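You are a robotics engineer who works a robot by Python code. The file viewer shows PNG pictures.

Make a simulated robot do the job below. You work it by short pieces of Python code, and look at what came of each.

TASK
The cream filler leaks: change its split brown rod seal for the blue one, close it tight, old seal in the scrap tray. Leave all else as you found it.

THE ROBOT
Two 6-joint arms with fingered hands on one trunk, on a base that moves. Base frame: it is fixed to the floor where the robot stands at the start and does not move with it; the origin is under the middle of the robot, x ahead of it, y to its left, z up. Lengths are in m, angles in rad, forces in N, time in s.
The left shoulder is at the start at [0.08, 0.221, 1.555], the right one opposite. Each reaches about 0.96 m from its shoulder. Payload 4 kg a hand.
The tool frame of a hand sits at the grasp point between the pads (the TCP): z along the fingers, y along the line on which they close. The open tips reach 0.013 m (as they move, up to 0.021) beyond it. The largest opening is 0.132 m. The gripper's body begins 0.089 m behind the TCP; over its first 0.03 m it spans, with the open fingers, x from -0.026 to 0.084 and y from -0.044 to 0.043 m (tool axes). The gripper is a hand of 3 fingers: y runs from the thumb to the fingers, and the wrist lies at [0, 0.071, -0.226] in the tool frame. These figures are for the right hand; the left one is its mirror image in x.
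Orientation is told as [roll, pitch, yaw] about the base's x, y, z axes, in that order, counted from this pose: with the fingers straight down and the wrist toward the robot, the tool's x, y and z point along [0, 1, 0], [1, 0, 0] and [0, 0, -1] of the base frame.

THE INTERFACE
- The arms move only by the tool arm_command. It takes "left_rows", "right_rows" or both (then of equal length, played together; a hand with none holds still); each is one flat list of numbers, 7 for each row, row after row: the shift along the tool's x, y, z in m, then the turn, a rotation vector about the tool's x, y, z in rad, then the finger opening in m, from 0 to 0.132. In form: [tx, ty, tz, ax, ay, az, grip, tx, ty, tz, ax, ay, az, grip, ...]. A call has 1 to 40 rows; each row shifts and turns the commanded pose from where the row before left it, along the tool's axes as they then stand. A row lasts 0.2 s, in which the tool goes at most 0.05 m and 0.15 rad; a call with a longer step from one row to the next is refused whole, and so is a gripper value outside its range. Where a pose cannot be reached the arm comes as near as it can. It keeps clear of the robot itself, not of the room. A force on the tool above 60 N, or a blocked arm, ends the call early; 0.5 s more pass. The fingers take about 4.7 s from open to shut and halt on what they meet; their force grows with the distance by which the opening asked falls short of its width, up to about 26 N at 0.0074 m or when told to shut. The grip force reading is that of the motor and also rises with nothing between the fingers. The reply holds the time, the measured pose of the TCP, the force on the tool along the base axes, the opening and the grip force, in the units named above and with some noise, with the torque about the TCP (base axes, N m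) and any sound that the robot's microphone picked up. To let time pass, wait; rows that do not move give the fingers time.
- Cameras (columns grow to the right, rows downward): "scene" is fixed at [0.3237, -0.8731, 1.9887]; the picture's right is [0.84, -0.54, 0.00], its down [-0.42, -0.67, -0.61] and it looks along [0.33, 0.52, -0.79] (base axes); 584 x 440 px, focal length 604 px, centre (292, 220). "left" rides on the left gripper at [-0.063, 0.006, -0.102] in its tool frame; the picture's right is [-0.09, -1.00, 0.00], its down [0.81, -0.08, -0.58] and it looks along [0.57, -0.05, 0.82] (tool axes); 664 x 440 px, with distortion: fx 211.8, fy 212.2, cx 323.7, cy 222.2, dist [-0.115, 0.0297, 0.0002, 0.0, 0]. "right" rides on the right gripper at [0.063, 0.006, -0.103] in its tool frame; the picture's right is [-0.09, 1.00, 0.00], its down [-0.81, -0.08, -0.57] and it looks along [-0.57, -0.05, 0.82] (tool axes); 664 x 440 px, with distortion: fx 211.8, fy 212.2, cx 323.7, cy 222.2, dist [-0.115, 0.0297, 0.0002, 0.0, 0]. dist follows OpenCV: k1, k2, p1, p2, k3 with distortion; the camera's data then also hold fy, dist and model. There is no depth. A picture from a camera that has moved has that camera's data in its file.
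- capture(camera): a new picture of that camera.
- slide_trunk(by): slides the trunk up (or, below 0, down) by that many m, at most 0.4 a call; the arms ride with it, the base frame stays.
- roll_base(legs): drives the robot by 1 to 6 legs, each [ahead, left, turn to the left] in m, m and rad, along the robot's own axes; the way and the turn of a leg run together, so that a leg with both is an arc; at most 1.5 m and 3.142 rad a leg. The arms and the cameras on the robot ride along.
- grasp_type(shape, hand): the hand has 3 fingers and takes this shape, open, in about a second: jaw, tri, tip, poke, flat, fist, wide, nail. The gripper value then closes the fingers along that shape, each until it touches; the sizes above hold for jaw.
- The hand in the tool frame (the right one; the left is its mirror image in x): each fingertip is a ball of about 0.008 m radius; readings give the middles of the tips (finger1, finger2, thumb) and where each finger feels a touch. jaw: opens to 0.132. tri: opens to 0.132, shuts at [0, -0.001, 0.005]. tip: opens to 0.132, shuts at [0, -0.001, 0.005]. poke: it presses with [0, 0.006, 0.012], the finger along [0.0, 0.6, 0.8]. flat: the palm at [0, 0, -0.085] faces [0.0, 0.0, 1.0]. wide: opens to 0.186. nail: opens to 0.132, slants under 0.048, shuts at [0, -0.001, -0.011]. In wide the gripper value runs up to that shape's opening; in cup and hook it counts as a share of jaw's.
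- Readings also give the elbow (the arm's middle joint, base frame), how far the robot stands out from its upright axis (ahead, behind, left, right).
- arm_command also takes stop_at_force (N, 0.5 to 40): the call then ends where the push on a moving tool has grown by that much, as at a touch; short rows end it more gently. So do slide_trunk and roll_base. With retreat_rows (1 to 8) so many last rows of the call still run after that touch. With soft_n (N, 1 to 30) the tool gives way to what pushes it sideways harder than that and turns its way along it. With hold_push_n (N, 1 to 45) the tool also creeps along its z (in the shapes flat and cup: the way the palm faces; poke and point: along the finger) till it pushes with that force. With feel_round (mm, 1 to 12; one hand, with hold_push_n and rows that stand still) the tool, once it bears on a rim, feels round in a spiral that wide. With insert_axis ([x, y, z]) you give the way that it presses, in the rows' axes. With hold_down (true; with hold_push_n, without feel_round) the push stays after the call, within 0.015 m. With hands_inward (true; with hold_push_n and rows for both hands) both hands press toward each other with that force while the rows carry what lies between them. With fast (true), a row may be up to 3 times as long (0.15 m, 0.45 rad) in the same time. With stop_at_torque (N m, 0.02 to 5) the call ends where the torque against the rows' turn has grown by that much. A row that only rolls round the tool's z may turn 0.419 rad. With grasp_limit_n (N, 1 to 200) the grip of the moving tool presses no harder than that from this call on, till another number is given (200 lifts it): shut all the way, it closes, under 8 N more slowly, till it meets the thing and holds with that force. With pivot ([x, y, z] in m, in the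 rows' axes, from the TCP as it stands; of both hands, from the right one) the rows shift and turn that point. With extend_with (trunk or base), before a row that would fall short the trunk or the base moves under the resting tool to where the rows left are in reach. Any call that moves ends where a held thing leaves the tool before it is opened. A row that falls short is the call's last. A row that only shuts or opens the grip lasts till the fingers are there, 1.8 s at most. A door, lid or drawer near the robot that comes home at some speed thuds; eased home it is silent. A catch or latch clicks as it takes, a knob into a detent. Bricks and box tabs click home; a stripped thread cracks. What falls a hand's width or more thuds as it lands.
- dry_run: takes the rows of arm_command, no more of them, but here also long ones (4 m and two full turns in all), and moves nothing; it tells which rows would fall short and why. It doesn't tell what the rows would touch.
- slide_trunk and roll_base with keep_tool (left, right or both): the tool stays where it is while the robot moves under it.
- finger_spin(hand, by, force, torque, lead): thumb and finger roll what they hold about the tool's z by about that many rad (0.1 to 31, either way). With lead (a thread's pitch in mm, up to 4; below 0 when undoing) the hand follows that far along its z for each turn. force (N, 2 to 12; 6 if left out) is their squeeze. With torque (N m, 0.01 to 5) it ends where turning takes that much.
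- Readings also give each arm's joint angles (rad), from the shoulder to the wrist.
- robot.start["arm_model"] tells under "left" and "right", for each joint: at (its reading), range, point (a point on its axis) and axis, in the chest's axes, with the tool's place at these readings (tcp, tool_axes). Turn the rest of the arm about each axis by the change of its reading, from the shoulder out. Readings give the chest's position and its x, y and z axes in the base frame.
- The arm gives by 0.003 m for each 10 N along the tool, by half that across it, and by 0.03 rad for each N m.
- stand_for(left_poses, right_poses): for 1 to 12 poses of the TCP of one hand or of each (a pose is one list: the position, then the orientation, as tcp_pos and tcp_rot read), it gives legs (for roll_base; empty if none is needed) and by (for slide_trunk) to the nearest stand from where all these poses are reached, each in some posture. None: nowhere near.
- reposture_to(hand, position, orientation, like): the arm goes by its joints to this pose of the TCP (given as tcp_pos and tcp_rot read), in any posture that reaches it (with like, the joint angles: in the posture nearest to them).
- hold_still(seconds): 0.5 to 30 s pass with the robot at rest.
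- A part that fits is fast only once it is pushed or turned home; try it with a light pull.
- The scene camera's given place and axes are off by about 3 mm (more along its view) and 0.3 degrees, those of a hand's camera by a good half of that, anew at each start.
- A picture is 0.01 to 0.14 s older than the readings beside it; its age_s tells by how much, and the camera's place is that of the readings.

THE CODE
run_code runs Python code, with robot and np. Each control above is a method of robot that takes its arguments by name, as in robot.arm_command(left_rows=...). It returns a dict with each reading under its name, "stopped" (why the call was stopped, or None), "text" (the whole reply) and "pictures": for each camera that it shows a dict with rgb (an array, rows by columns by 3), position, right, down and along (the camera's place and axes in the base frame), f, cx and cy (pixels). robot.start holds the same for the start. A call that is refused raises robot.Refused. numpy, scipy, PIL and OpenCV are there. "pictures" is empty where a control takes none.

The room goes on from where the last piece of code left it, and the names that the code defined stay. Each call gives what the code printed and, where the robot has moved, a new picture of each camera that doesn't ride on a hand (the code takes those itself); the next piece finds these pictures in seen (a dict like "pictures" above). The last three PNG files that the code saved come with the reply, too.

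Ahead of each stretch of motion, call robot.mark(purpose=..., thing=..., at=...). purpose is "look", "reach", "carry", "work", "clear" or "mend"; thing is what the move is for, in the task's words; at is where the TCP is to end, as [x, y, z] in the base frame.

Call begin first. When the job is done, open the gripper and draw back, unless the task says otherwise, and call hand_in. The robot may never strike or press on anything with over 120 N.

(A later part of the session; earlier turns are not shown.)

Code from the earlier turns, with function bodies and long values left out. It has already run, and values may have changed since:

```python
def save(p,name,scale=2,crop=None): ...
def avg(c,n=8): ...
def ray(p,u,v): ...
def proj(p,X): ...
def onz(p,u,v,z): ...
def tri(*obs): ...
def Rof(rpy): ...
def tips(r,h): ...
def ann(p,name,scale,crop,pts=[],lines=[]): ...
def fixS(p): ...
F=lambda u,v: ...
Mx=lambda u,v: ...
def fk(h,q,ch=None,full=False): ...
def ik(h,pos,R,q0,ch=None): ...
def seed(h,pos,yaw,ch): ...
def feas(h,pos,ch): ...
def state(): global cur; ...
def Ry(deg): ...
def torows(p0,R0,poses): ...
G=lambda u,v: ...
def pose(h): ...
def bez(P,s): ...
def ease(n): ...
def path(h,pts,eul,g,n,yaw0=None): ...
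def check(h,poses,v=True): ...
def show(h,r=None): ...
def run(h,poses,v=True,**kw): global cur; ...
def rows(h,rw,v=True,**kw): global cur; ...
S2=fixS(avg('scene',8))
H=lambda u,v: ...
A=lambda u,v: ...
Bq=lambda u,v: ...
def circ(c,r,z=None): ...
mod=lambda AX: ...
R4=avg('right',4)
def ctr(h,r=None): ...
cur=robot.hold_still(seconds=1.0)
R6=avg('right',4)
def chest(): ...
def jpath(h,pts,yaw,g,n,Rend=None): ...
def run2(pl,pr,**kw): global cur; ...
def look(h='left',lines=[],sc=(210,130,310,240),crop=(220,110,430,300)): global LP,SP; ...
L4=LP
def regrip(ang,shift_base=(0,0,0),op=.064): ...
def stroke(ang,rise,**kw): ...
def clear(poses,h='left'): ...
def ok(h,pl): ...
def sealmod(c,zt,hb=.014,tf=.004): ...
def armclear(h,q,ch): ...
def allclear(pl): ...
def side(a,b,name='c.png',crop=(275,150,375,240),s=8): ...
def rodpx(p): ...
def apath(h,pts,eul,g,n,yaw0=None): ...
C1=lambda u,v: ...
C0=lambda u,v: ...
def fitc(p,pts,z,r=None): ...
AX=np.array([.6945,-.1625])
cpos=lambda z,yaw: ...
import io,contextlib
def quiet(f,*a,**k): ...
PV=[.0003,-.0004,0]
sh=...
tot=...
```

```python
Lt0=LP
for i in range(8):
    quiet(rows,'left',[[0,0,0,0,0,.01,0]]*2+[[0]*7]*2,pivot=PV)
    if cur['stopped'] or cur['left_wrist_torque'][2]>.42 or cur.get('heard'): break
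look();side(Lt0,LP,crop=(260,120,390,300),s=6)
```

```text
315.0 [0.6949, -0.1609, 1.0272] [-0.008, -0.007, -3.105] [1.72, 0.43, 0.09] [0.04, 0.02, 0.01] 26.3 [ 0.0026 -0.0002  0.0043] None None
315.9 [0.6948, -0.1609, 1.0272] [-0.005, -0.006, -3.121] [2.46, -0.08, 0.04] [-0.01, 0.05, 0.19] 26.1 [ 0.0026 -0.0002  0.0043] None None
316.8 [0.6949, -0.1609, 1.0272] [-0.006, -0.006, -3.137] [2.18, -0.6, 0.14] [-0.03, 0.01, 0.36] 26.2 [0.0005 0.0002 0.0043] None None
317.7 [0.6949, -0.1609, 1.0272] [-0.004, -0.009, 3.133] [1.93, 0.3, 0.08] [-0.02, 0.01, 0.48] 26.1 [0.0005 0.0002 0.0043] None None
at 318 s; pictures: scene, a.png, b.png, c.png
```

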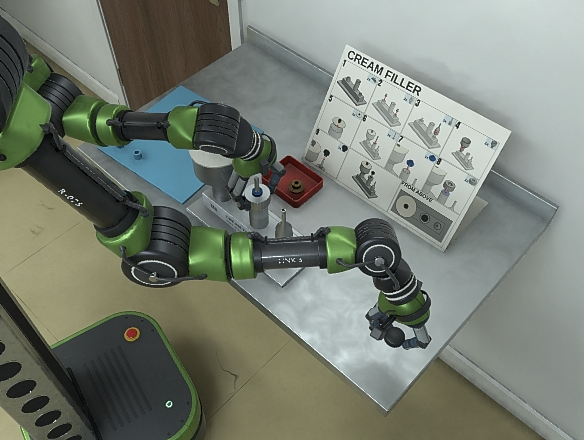

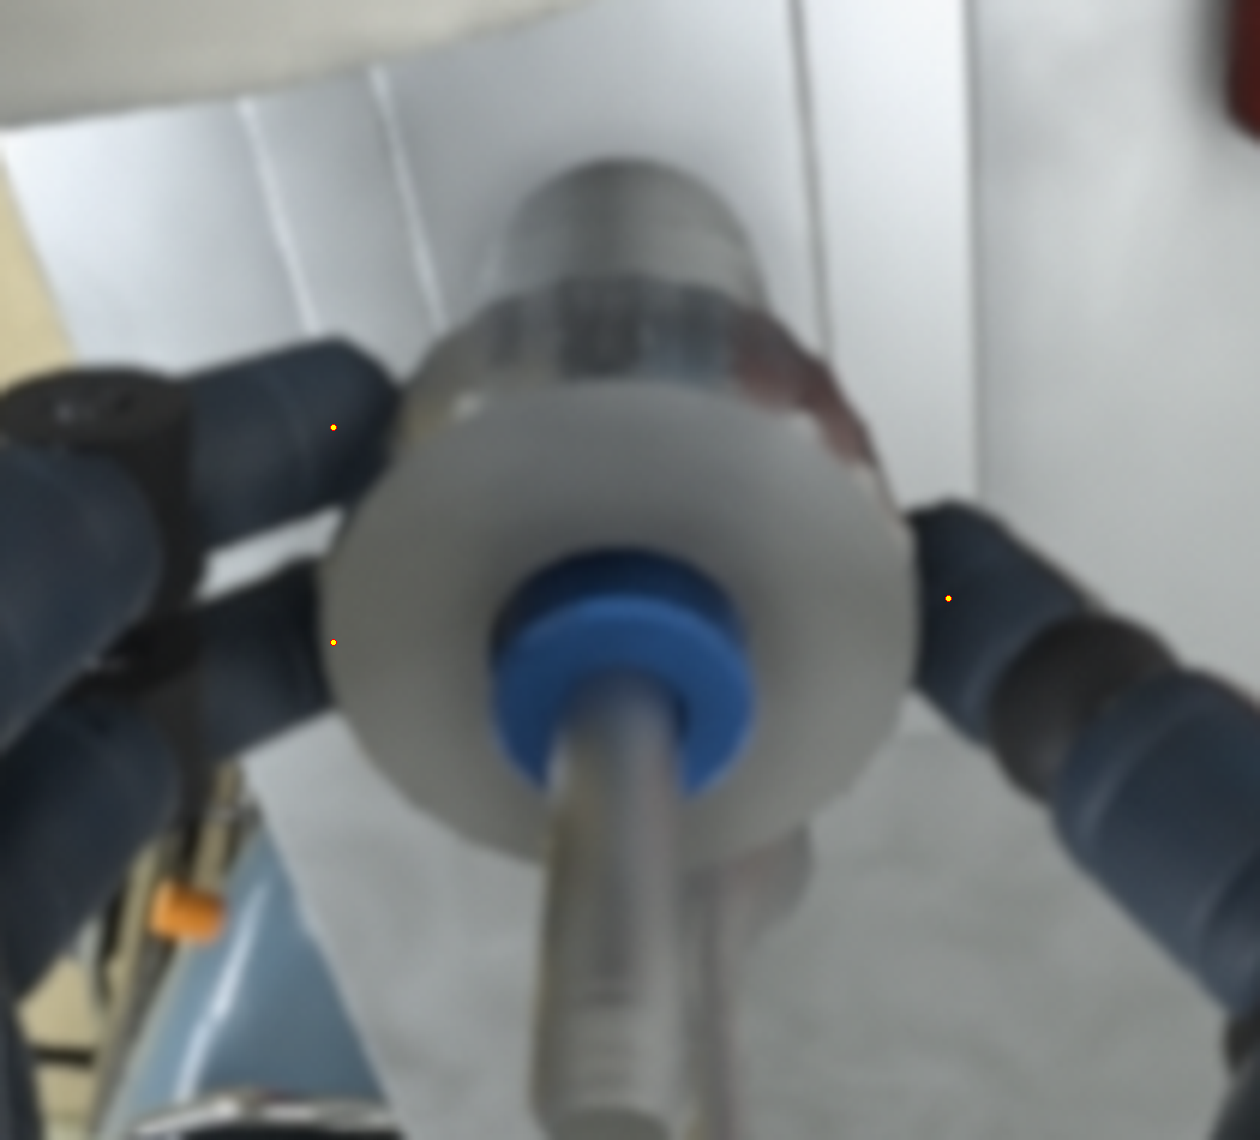

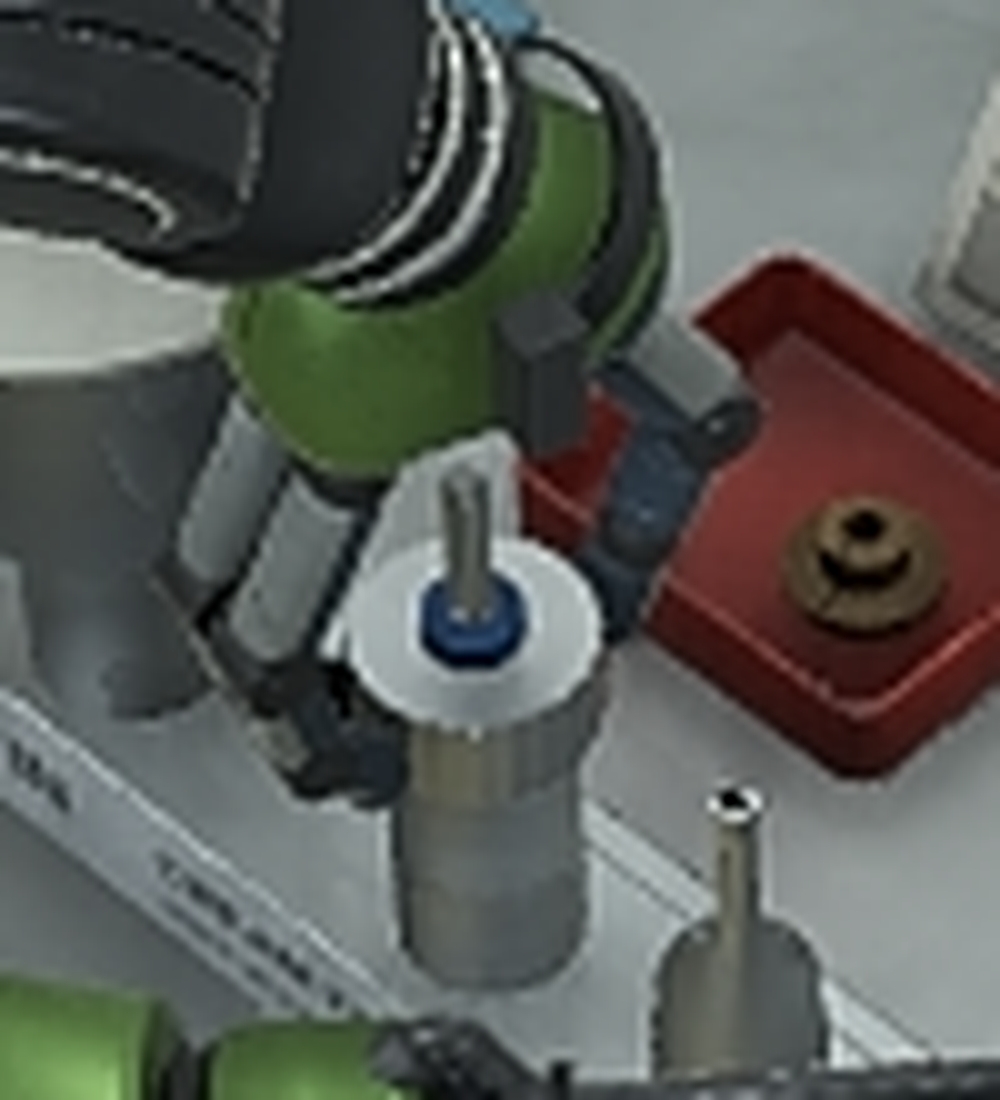

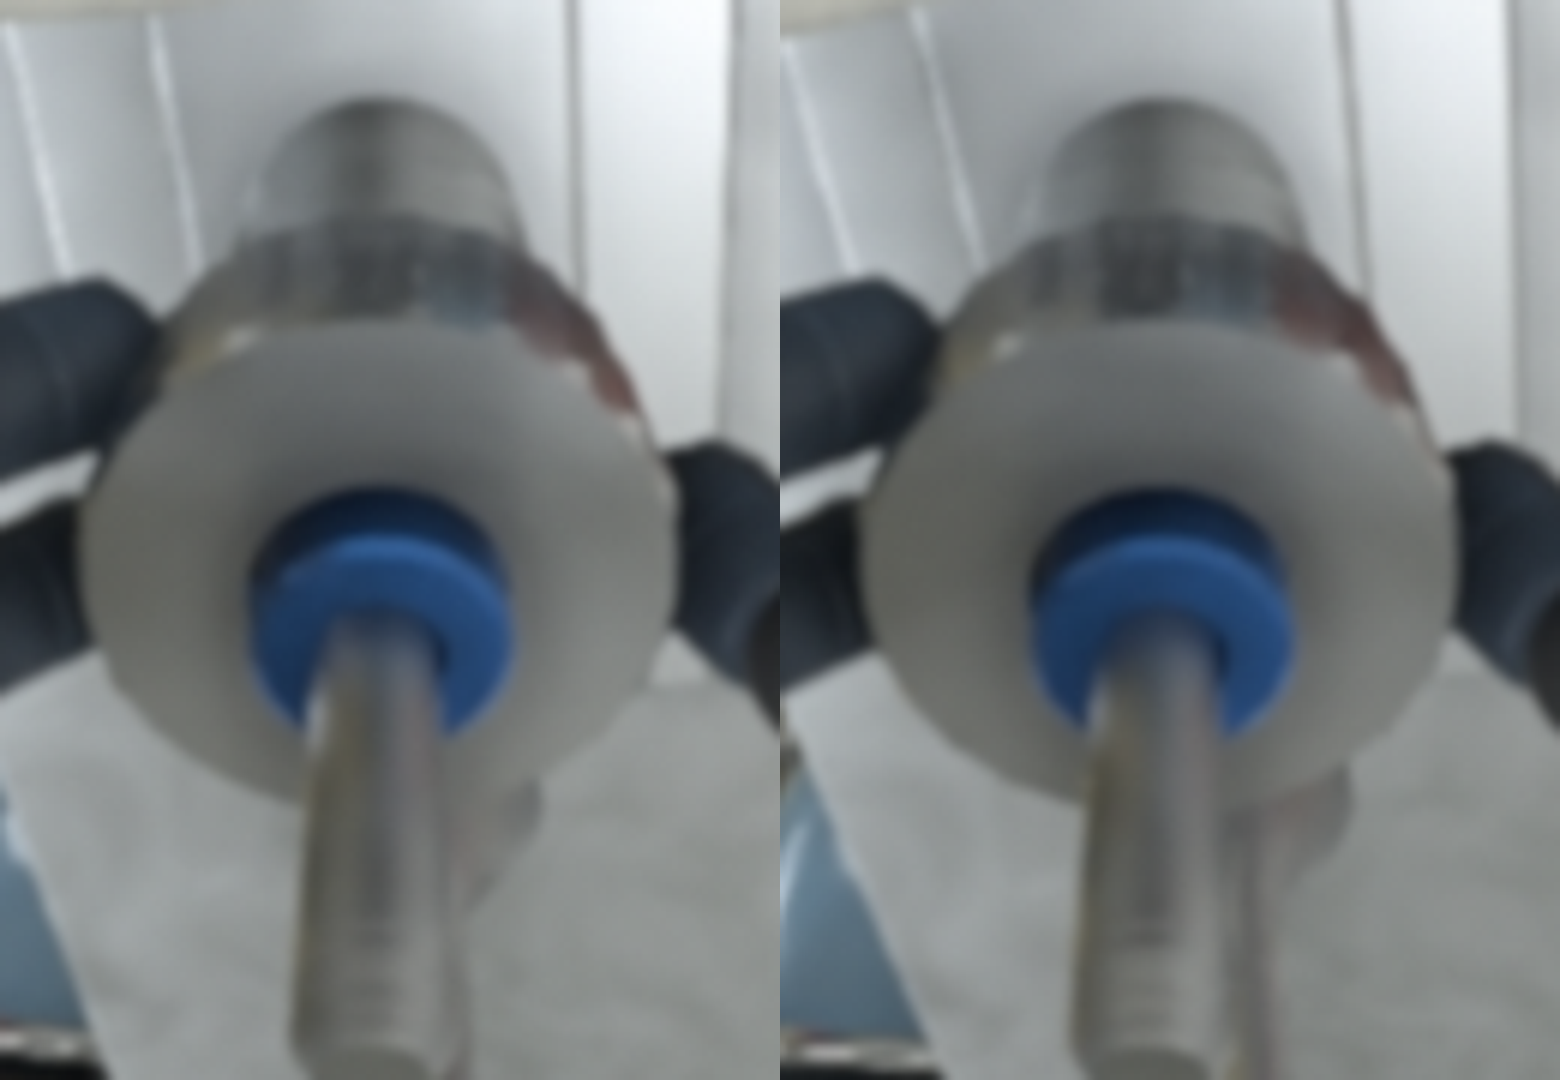

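```python
show('left');show('right')
print(cur['text'])
```

```text
t 317.7 stopped None
  left_tcp_pos: [0.6949, -0.1609, 1.0272]
  left_tcp_rot: [-0.004, -0.009, 3.133]
  left_contact_force: [1.5, 0.0, 0.3]
  left_mean force: [1.93, 0.3, 0.08]
  left_wrist_torque: [-0.02, 0.01, 0.48]
  left_finger_gap: 0.0452
  left_grip_force: 26.1
  left_fingertips: [[-0.0122, 0.0293, 0.0055], [0.0114, 0.03, 0.0046], [-0.0006, -0.0315, 0.0028]]
  left_touch: [[-0.0107, 0.0237, 0.0049], [0.0089, 0.0254, 0.0048], [0.0013, -0.0252, 0.0024]]
  left_joint angles: [-0.867, 0.332, 0.0, 1.471, -0.522, -1.34, -2.286]
  left joints allow a turn about the tool's z of: [0.524, -1.222]
t 317.7 stopped None
  right_tcp_pos: [0.7573, -0.5494, 0.9745]
  right_tcp_rot: [-0.004, -0.003, 1.922]
  right_contact_force: [-0.4, 0.0, -0.8]
  right_mean force: [0.37, 0.12, -0.25]
  right_wrist_torque: [-0.01, -0.03, -0.02]
  right_finger_gap: 0.0316
  right_grip_force: 13.7
  right_fingertips: [[0.0114, 0.0225, 0.0039], [-0.0121, 0.0179, 0.0059], [0.0004, -0.0261, 0.0038]]
  right_touch: [[0.0095, 0.0168, 0.003], [-0.0081, 0.0137, 0.0029], [0.001, -0.0199, 0.0041]]
  right_joint angles: [0.546, 0.335, 0.0, 1.314, -0.461, -1.112, -2.374]
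  left joints allow a turn about the tool's z of: [0.524, -1.222]
time: 317.7
left_tcp_pos: [0.6949, -0.1609, 1.0272]
left_tcp_rot: [-0.004, -0.009, 3.133]
left_contact_force: [1.5, 0.0, 0.3]
left_mean force: [1.93, 0.3, 0.08]
left_wrist_torque: [-0.02, 0.01, 0.48]
left_finger_gap: 0.0452
left_grip_force: 26.1
left_shape: jaw
left_fingertips: [[-0.0122, 0.0293, 0.0055], [0.0114, 0.03, 0.0046], [-0.0006, -0.0315, 0.0028]]
left_touch: [[-0.0107, 0.0237, 0.0049], [0.0089, 0.0254, 0.0048], [0.0013, -0.0252, 0.0024]]
left_joint angles: [-0.867, 0.332, 0.0, 1.471, -0.522, -1.34, -2.286]
left_elbow: [0.4034, 0.1007, 1.2146]
right_tcp_pos: [0.7573, -0.5494, 0.9745]
right_tcp_rot: [-0.004, -0.003, 1.922]
right_contact_force: [-0.4, 0.0, -0.8]
right_mean force: [0.37, 0.12, -0.25]
right_wrist_torque: [-0.01, -0.03, -0.02]
right_finger_gap: 0.0316
right_grip_force: 13.7
right_shape: jaw
right_fingertips: [[0.0114, 0.0225, 0.0039], [-0.0121, 0.0179, 0.0059], [0.0004, -0.0261, 0.0038]]
right_touch: [[0.0095, 0.0168, 0.003], [-0.0081, 0.0137, 0.0029], [0.001, -0.0199, 0.0041]]
right_joint angles: [0.546, 0.335, 0.0, 1.314, -0.461, -1.112, -2.374]
right_elbow: [0.4374, -0.3047, 1.2125]
left joints allow a turn about the tool's z of: [0.524, -1.222]
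trunk travel left (down, up): [-0.808, 0.032]
robot x, y, heading: [0.2195, 0.002, 0.002]
stands out: [0.584, 0.29, 0.319, 0.617]
chest position: [0.2238, -0.0024, 1.555]
chest axes: [[1.0, 0.0014, -0.0028], [-0.0014, 1.0, 0.0017], [0.0028, -0.0017, 1.0]]
at 318 s; pictures: none, as the robot has not moved
```

```python
print(ctr('right'))
R8=avg('right',6)
side(R4,R8,name='c.png',crop=(230,130,420,310),s=4)
pL,RL=pose('left')
pl=[(pL,RL,0.066)]
zs=[1.035,1.05,1.072,1.10,1.125]
pl+=[(np.r_[pL[:2],z],RL,0.066) for z in zs]
P=[np.r_[pL[:2],1.125],np.r_[pL[:2],1.19],[.70,-.02,1.19],[.70,.20,1.16]]
ss=np.linspace(0,1,200);X=np.array([bez(P,s) for s in ss]);L=np.r_[0,np.cumsum(np.linalg.norm(np.diff(X,axis=0),axis=1))]
n=14;w=np.minimum(np.minimum(np.arange(n)+3,np.arange(n)[::-1]+.6),4);u=np.cumsum(w)/w.sum()
pl+=[(bez(P,s),Ry(179.5+10*k),0.066) for s,k in zip(np.interp(u*L[-1],L,ss),u)]
print(len(pl),clear(pl[1:]),ok('left',pl))
pr0=apath('right',[[.745,-.53,1.10],[.71,-.34,1.18],[.6945,-.163,1.145]],[[0,0,150]],0,20,yaw0=110)
pR,RR=pose('right')
pr=[(pR,RR,0)]*6+pr0
print(len(pr),clear(pr,'right'),ok('right',pr))
for i in range(len(pr)):
    a=pl[min(i,len(pl)-1)][0];b=pr[i][0];print(i,a.round(3),b.round(3),round(np.linalg.norm(a-b),3))
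n=max(len(pl),len(pr));pl2=pl+[pl[-1]]*(n-len(pl))
print(robot.dry_run(left_rows=torows(*pose('left'),pl2),right_rows=torows(*pose('right'),pr))['text'])
```

```text
(array([ 0.0039, -0.0013,  0.0045]), 0.025, array([ 0.7541, -0.552 ,  0.9699]))
20 {'hopper': np.float64(0.028), 'lidknob': np.float64(0.019), 'rod': np.float64(0.02), 'nozzle': np.float64(0.028)} True
right hand would fall short: row 22, 23, 24, 25, 26 (row 22: the arm would meet the other arm; short by 0.02 m and 0.035 rad; no clear posture reaches the last pose from here; it does with the base 0.0 m ahead and 0.1 to the left; with extend_with the robot looks for a place from which the rows are in reach)
right fingertips at the last pose, as now bent (base frame): [[0.67, -0.162, 1.14], [0.685, -0.143, 1.139], [0.717, -0.175, 1.14]]
26 {'hopper': np.float64(0.041), 'lidknob': np.float64(0.054), 'rod': np.float64(0.047), 'nozzle': np.float64(0.084)} False
0 [ 0.695 -0.161  1.027] [ 0.757 -0.549  0.974] 0.397
1 [ 0.695 -0.161  1.035] [ 0.757 -0.549  0.974] 0.398
2 [ 0.695 -0.161  1.05 ] [ 0.757 -0.549  0.974] 0.401
3 [ 0.695 -0.161  1.072] [ 0.757 -0.549  0.974] 0.405
4 [ 0.695 -0.161  1.1  ] [ 0.757 -0.549  0.974] 0.413
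5 [ 0.695 -0.161  1.125] [ 0.757 -0.549  0.974] 0.421
6 [ 0.695 -0.153  1.148] [ 0.757 -0.549  0.979] 0.434
7 [ 0.696 -0.127  1.166] [ 0.756 -0.546  0.99 ] 0.459
8 [ 0.697 -0.095  1.174] [ 0.753 -0.54   1.008] 0.478
9 [ 0.697 -0.063  1.178] [ 0.75  -0.528  1.03 ] 0.491
10 [ 0.698 -0.03   1.179] [ 0.746 -0.511  1.053] 0.499
11 [0.699 0.002 1.179] [ 0.741 -0.491  1.073] 0.506
12 [0.699 0.035 1.177] [ 0.737 -0.468  1.091] 0.512
13 [0.699 0.067 1.175] [ 0.732 -0.444  1.106] 0.517
14 [0.7   0.1   1.172] [ 0.728 -0.418  1.119] 0.522
15 [0.7   0.132 1.169] [ 0.723 -0.392  1.129] 0.526
16 [0.7   0.161 1.165] [ 0.719 -0.365  1.138] 0.527
17 [0.7   0.182 1.162] [ 0.715 -0.337  1.144] 0.52
18 [0.7   0.195 1.161] [ 0.711 -0.309  1.149] 0.504
19 [0.7  0.2  1.16] [ 0.707 -0.28   1.152] 0.48
20 [0.7  0.2  1.16] [ 0.704 -0.252  1.153] 0.452
21 [0.7  0.2  1.16] [ 0.7   -0.223  1.153] 0.423
22 [0.7  0.2  1.16] [ 0.698 -0.197  1.15 ] 0.397
23 [0.7  0.2  1.16] [ 0.696 -0.179  1.148] 0.379
24 [0.7  0.2  1.16] [ 0.695 -0.167  1.146] 0.368
25 [0.7  0.2  1.16] [ 0.694 -0.163  1.145] 0.363
every row is in reach
left fingertips at the last pose, as now bent (base frame): [[0.675, 0.207, 1.154], [0.677, 0.183, 1.154], [0.737, 0.204, 1.156]]
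right fingertips at the last pose, as now bent (base frame): [[0.67, -0.162, 1.14], [0.685, -0.143, 1.139], [0.717, -0.175, 1.14]]
at 318 s; pictures: scene, c.png
```

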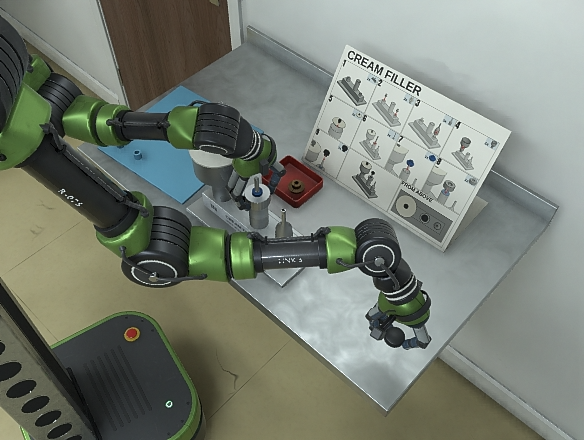

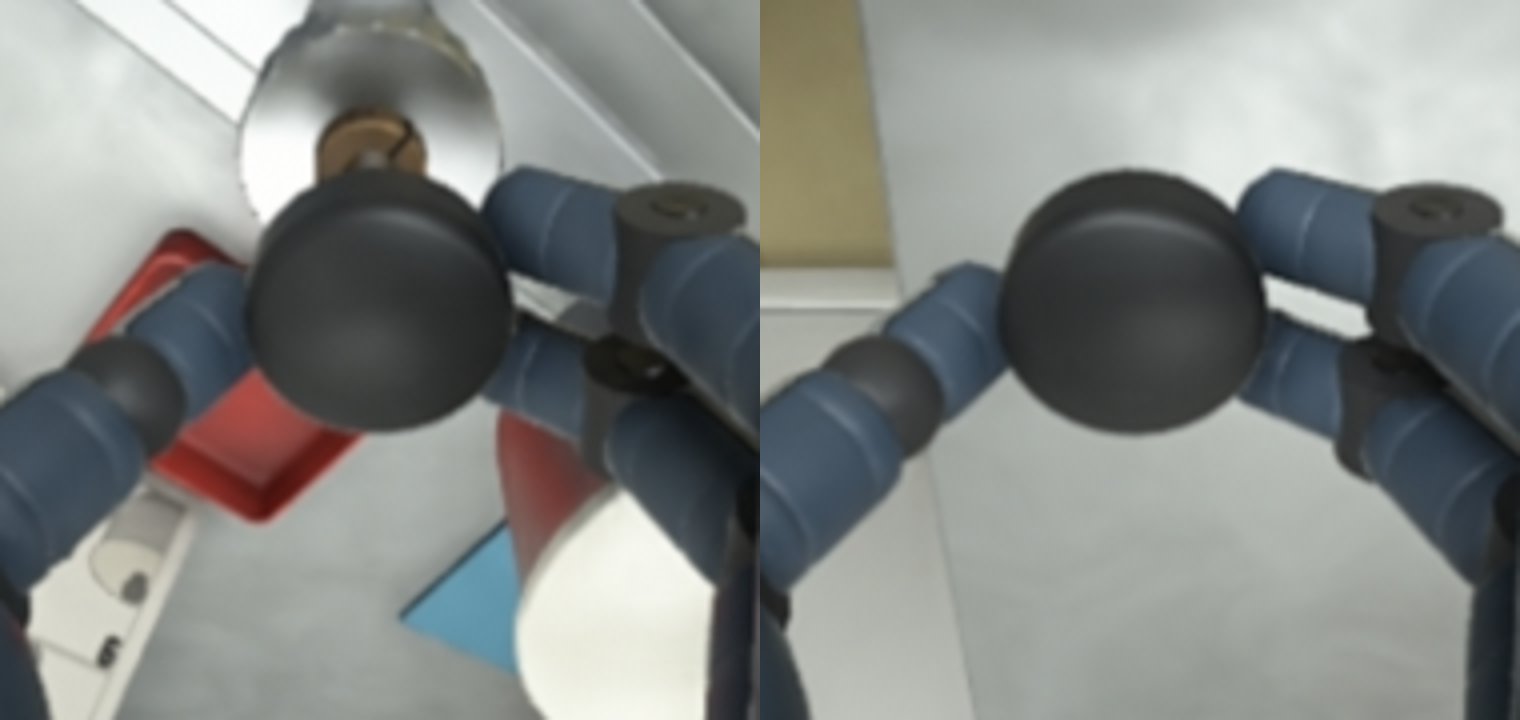

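```python
kc=np.array([0.003,-0.0019,0])
tgt=np.r_[0.6946,-0.1624,1.155]-Ry(150)@kc
print(tgt)
pr0=apath('right',[[.745,-.53,1.10],[.71,-.34,1.18],tgt],[[0,0,150]],0,20,yaw0=110)
pr=[(pR,RR,0)]*6+pr0
robot.mark(purpose='clear',thing='cap',at=[.70,.20,1.16])
run('left',pl[:6])
robot.mark(purpose='carry',thing='knob',at=[float(x) for x in tgt])
run2(pl[6:],pr0)
R9=avg('right',6);S9=fixS(avg('scene',6))
side(R6,R9,name='c.png',crop=(260,120,390,250),s=6)
save(S9,'b.png',8,(200,140,330,250))
print(ctr('right'))
```

```text
[ 0.6945 -0.1589  1.155 ]
t 321.1 stopped None
  left_tcp_pos: [0.6944, -0.1623, 1.1246]
  left_tcp_rot: [-0.007, -0.006, 3.117]
  left_contact_force: [-0.1, -0.3, 0.1]
  left_wrist_torque: [-0.01, 0.0, 0.02]
  left_finger_gap: 0.0656
  left_grip_force: 0.1
  left_fingertips: [[-0.0122, 0.041, 0.0044], [0.0123, 0.0408, 0.0046], [0.0, -0.0416, 0.0031]]
  left_joint angles: [-0.867, 0.396, 0.0, 1.665, -0.499, -1.56, -2.428]
  left joints allow a turn about the tool's z of: [0.524, -0.873]
t 326.5 stopped None
  left_tcp_pos: [0.6996, 0.2018, 1.1585]
  left_tcp_rot: [0.005, 0.003, -2.98]
  left_contact_force: [-0.3, 0.0, 0.4]
  left_wrist_torque: [0.02, -0.01, -0.03]
  left_finger_gap: 0.0656
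  left_grip_force: 0.1
  left_fingertips: [[-0.0122, 0.041, 0.0044], [0.0123, 0.0408, 0.0046], [0.0, -0.0416, 0.0031]]
  left_joint angles: [-0.093, 0.033, 0.0, 2.278, -0.159, -1.621, -2.951]
  left joints allow a turn about the tool's z of: [0.0, -1.047]
  right joints allow a turn about the tool's z of: [0.524, -0.524]
t 326.5 stopped None
  right_tcp_pos: [0.6939, -0.1585, 1.1541]
  right_tcp_rot: [0.003, 0.002, 2.616]
  right_contact_force: [-0.4, -0.5, -0.3]
  right_wrist_torque: [-0.01, -0.01, 0.02]
  right_finger_gap: 0.0308
  right_grip_force: 13.7
  right_fingertips: [[0.0125, 0.0218, 0.0052], [-0.0119, 0.0178, 0.0039], [0.0004, -0.0261, 0.0038]]
  right_touch: [[0.0092, 0.0168, 0.0032], [-0.0077, 0.014, 0.0034], [0.0007, -0.0203, 0.0051]]
  right_joint angles: [-0.286, 0.07, 0.0, 2.224, -0.496, -1.745, -2.557]
  left joints allow a turn about the tool's z of: [0.0, -1.047]
  right joints allow a turn about the tool's z of: [0.524, -0.524]
(array([ 0.0038, -0.0015,  0.0043]), 0.0249, array([ 0.6933, -0.1625,  1.1498]))
at 327 s; pictures: scene, c.png, b.png
```

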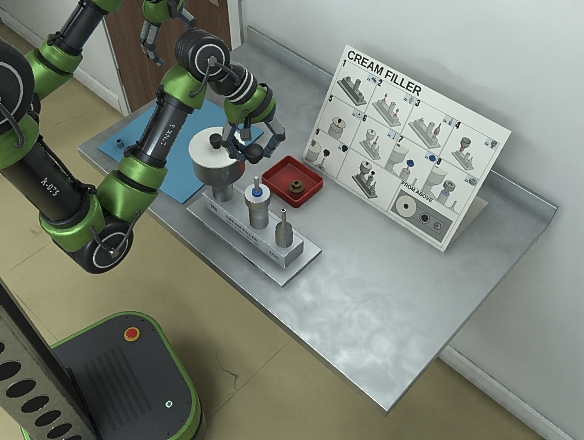

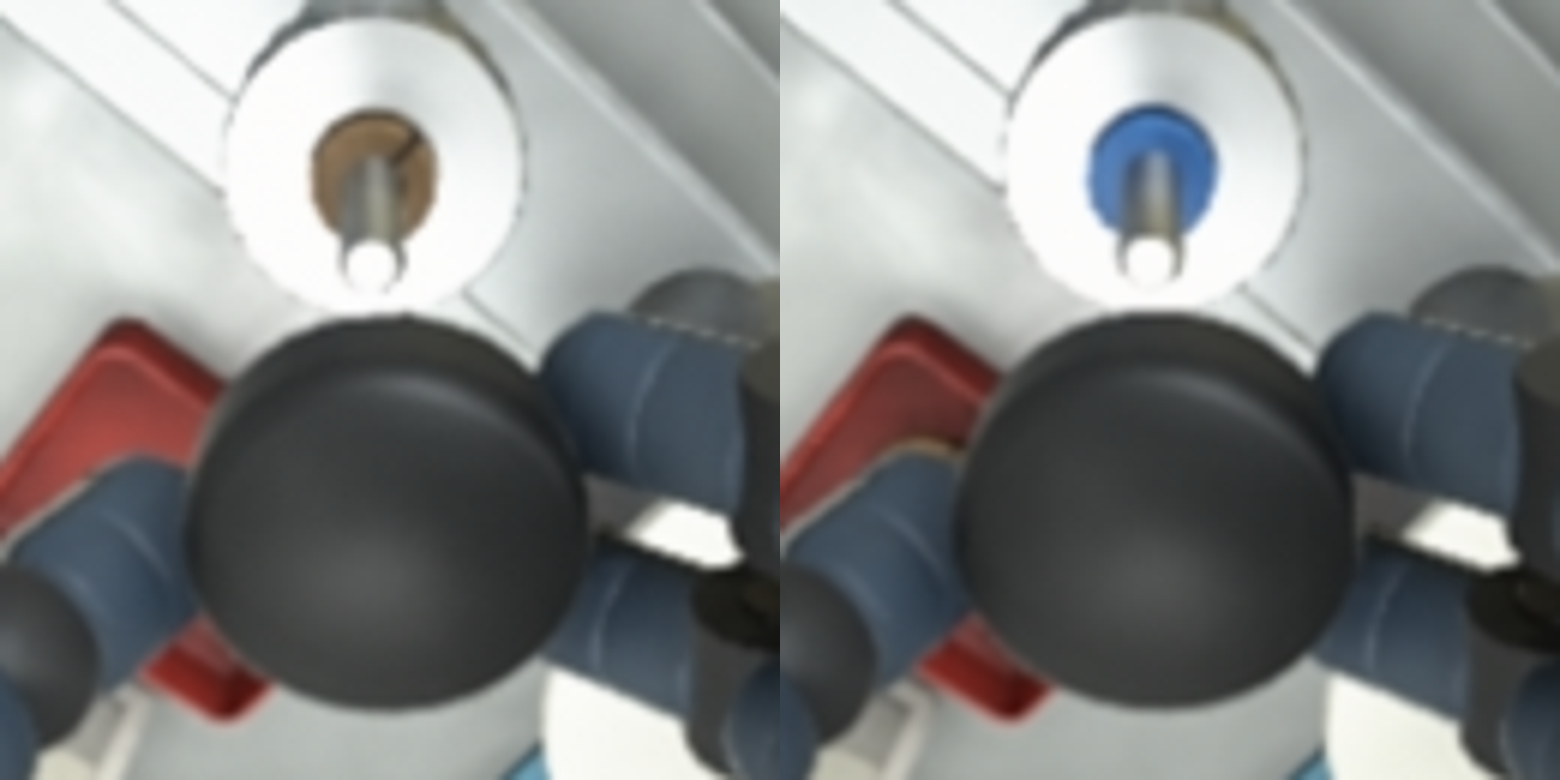

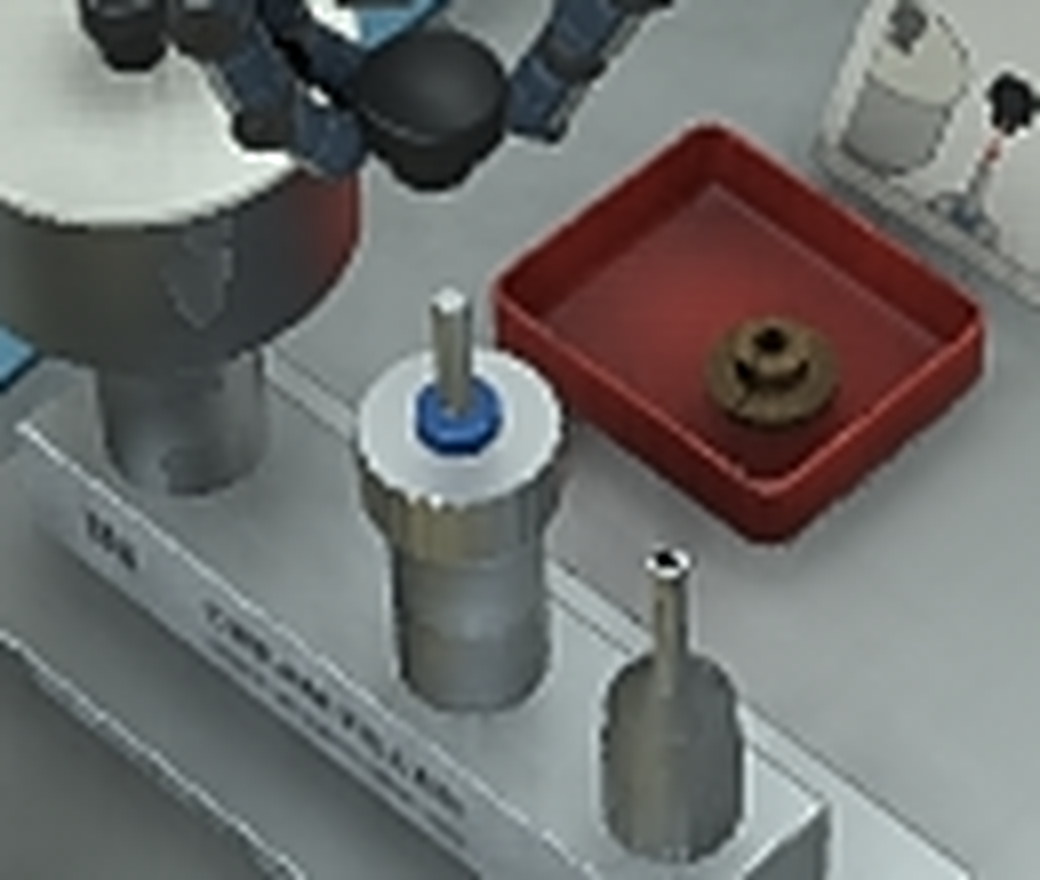

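```python
p,R=pose('right')
rt=onz(R9,260+(1150-780)/6-.5,120+262/6-.5,1.085);print('rod',rt,R.T@(rt-p))
cp=onz(R9,260+(1155-780)/6-.5,120+162/6-.5,1.035);print('cap',cp)
ls=[]
for dz,r in((-0.002,0.0175),(0.009,0.0175)):
    t=np.linspace(0,2*np.pi,49);ls.append(p+np.c_[kc[0]+r*np.cos(t),kc[1]+r*np.sin(t),np.full(49,dz)]@R.T)
ax=p+R@np.r_[kc[:2],p[2]-1.085]
ann(R9,'a.png',8,(260,120,390,250),pts=[ax],lines=ls+[circ(AX,.005,1.085)])
print(ax)
ann(S9,'b.png',12,(225,135,290,205),pts=[ax,p+R@np.r_[kc[:2],-.004]],lines=ls)
```

```text
rod [ 0.6964 -0.1625  1.085 ] [ 0.002  -0.004   0.0691]
cap [ 0.6959 -0.1627  1.035 ]
[ 0.6941 -0.1623  1.085 ]
at 327 s; pictures: a.png, b.png
```

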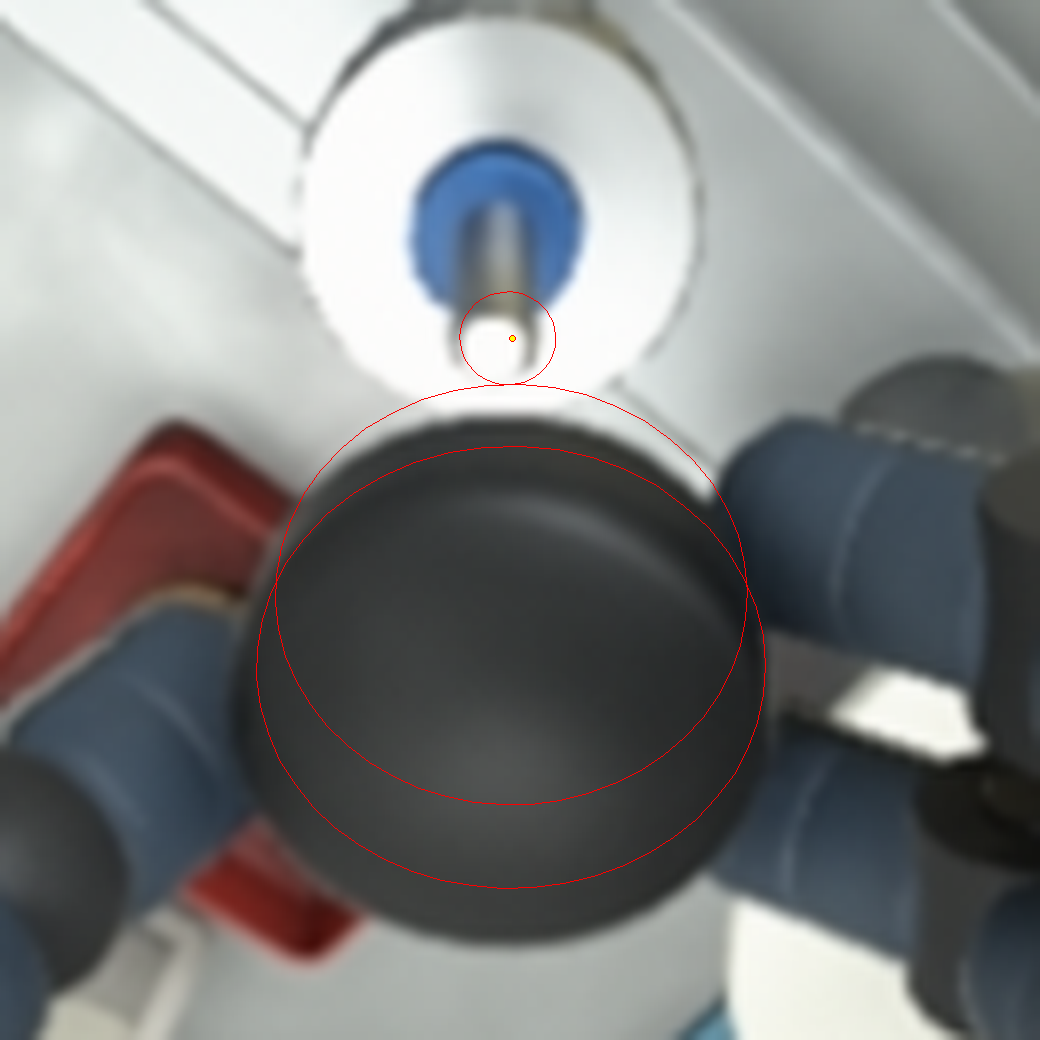

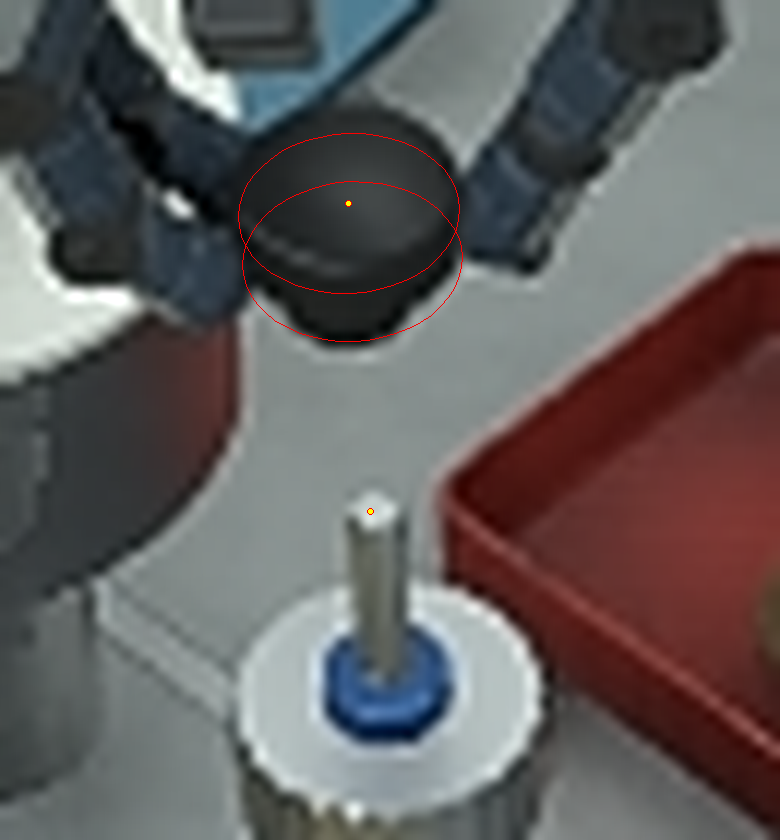

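```python
robot.mark(purpose='carry',thing='knob',at=[.6944,-.1586,1.094])
xy=np.array([.6944,-.1586])
pr=[(np.r_[xy,z],Ry(150),0) for z in [1.149,1.144,1.139,1.134,1.129,1.124,1.119,1.115,1.112,1.109,1.106,1.103,1.101,1.099,1.097,1.095,1.093,1.091]]
run('right',pr,stop_at_force=6)
R10=avg('right',6);S10=fixS(avg('scene',6))
side(R4,R10,name='c.png',crop=(260,120,390,250),s=6)
save(S10,'b.png',10,(215,140,300,230))
print(ctr('right'))
```

```text
t 330.6 stopped None
  right_tcp_pos: [0.6967, -0.1601, 1.093]
  right_tcp_rot: [-0.006, 0.001, 2.615]
  right_contact_force: [1.7, -0.4, 3.1]
  right_wrist_torque: [-0.03, -0.05, 0.0]
  right_finger_gap: 0.0312
  right_grip_force: 19.7
  right_fingertips: [[0.0119, 0.0209, 0.004], [-0.0119, 0.0178, 0.0039], [0.0002, -0.025, 0.0029]]
  right_touch: [[0.0097, 0.0168, 0.0015], [-0.0086, 0.0137, 0.0013], [0.0009, -0.02, 0.0031]]
  right_joint angles: [-0.281, -0.019, 0.0, 2.119, -0.482, -1.569, -2.464]
  right joints allow a turn about the tool's z of: [0.698, -0.524]
(array([ 0.0027, -0.0012,  0.0036]), 0.0239, array([ 0.6964, -0.163 ,  1.0894]))
at 331 s; pictures: scene, c.png, b.png
```

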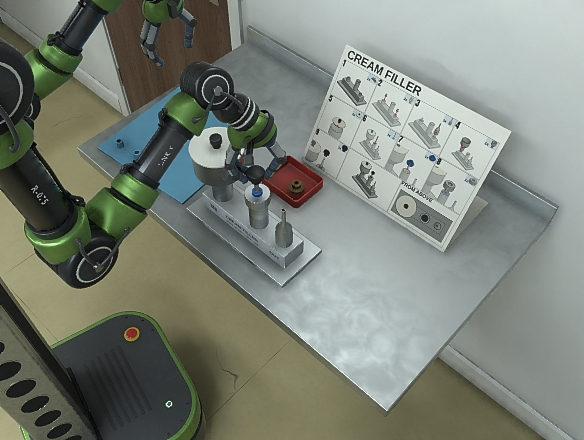

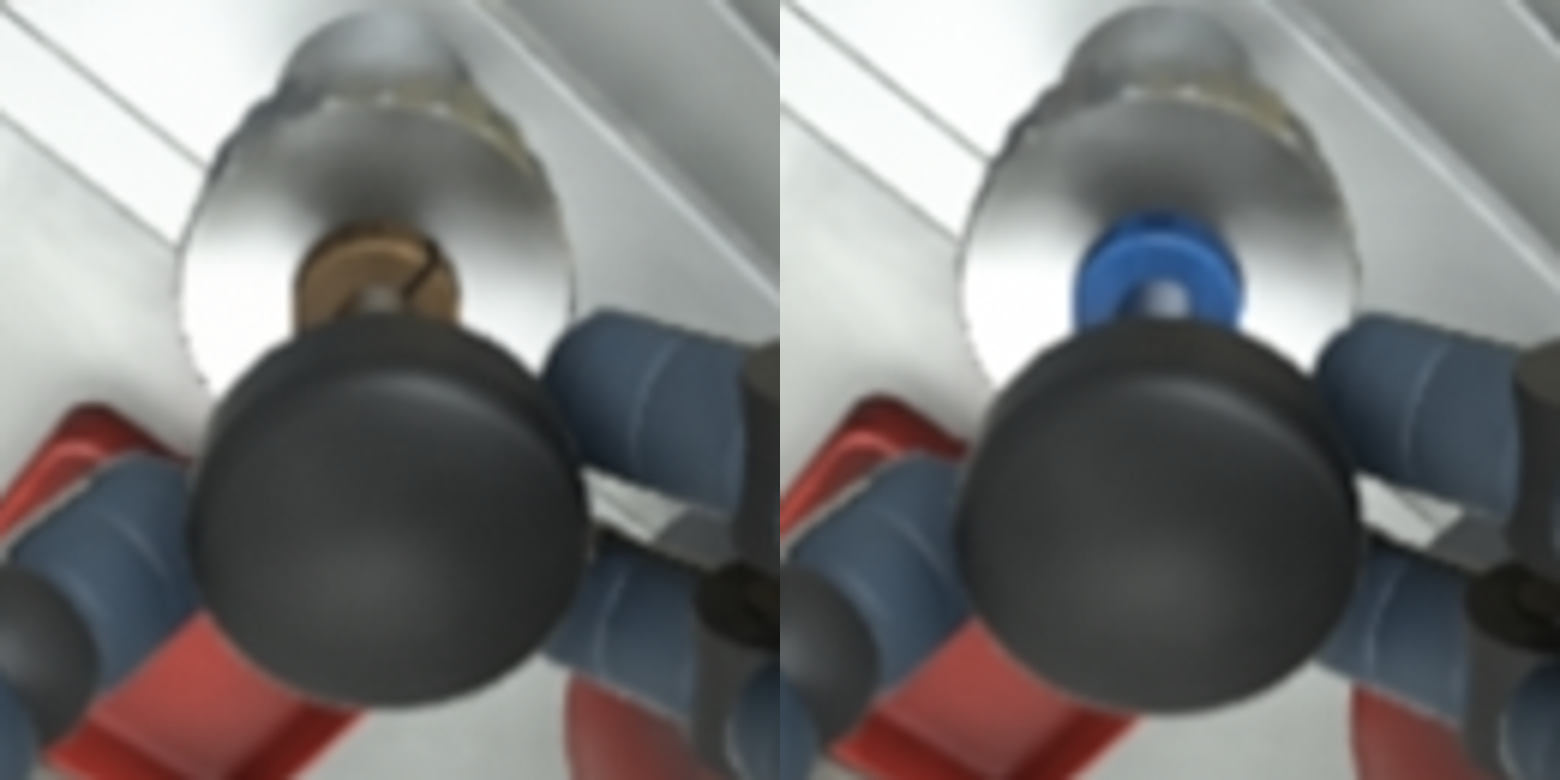

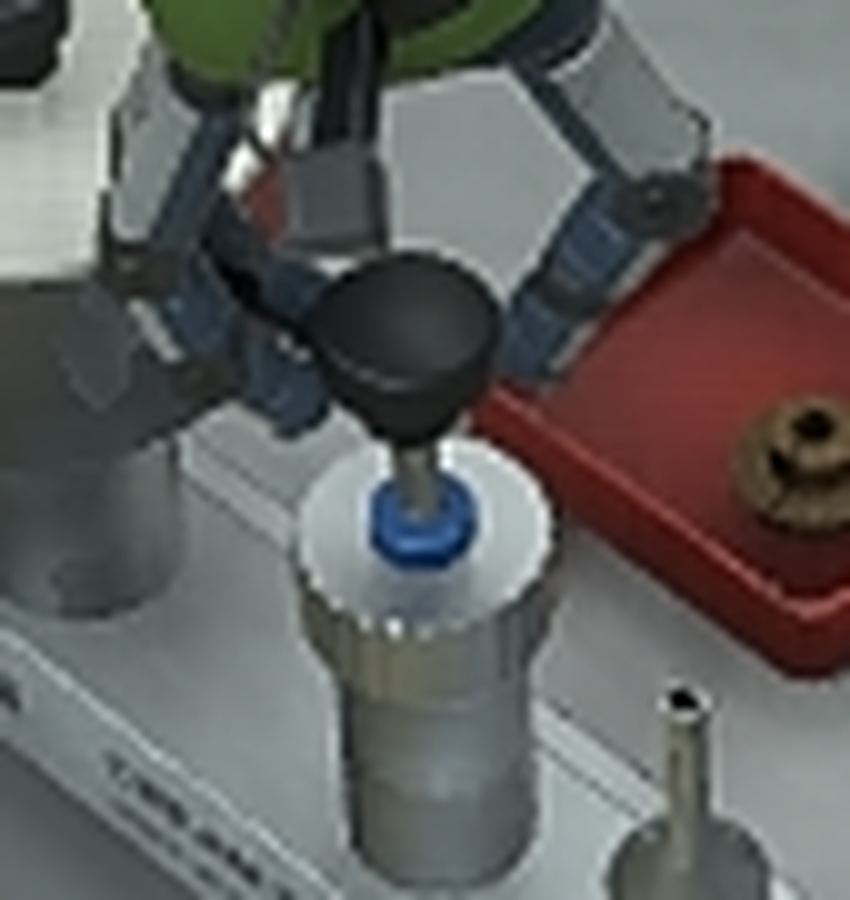

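```python
robot.mark(purpose='work',thing='knob',at=[.695,-.159,1.091])
rows('right',[[0,0,0,0,0,0,0]]*7,hold_push_n=16)
R11=avg('right',6);S11=fixS(avg('scene',8))
side(R10,R11,name='c.png',crop=(260,120,390,250),s=6)
side(S2,S11,name='b.png',crop=(230,150,285,220),s=12)
print(ctr('right'))
```

```text
t 332.4 stopped None
  right_tcp_pos: [0.6968, -0.1585, 1.0766]
  right_tcp_rot: [-0.006, 0.001, 2.615]
  right_contact_force: [2.8, -1.2, 13.2]
  right_mean force: [3.08, -1.03, 5.41]
  right_wrist_torque: [-0.05, 0.2, 0.02]
  right_finger_gap: 0.0218
  right_grip_force: 20.3
  right_fingertips: [[0.0121, 0.014, 0.0023], [-0.0121, 0.0049, 0.0011], [0.0008, -0.016, 0.0014]]
  right_touch: [[0.0096, 0.01, 0.002], [-0.0059, 0.004, -0.0009], [0.0025, -0.013, -0.0035]]
  right_joint angles: [-0.279, -0.03, 0.0, 2.08, -0.482, -1.525, -2.442]
  right joints allow a turn about the tool's z of: [0.873, -0.524]
  heard: snap
(array([0.0035, 0.0001, 0.0016]), 0.0163, array([ 0.6949, -0.1615,  1.075 ]))
at 332 s; pictures: scene, c.png, b.png
```

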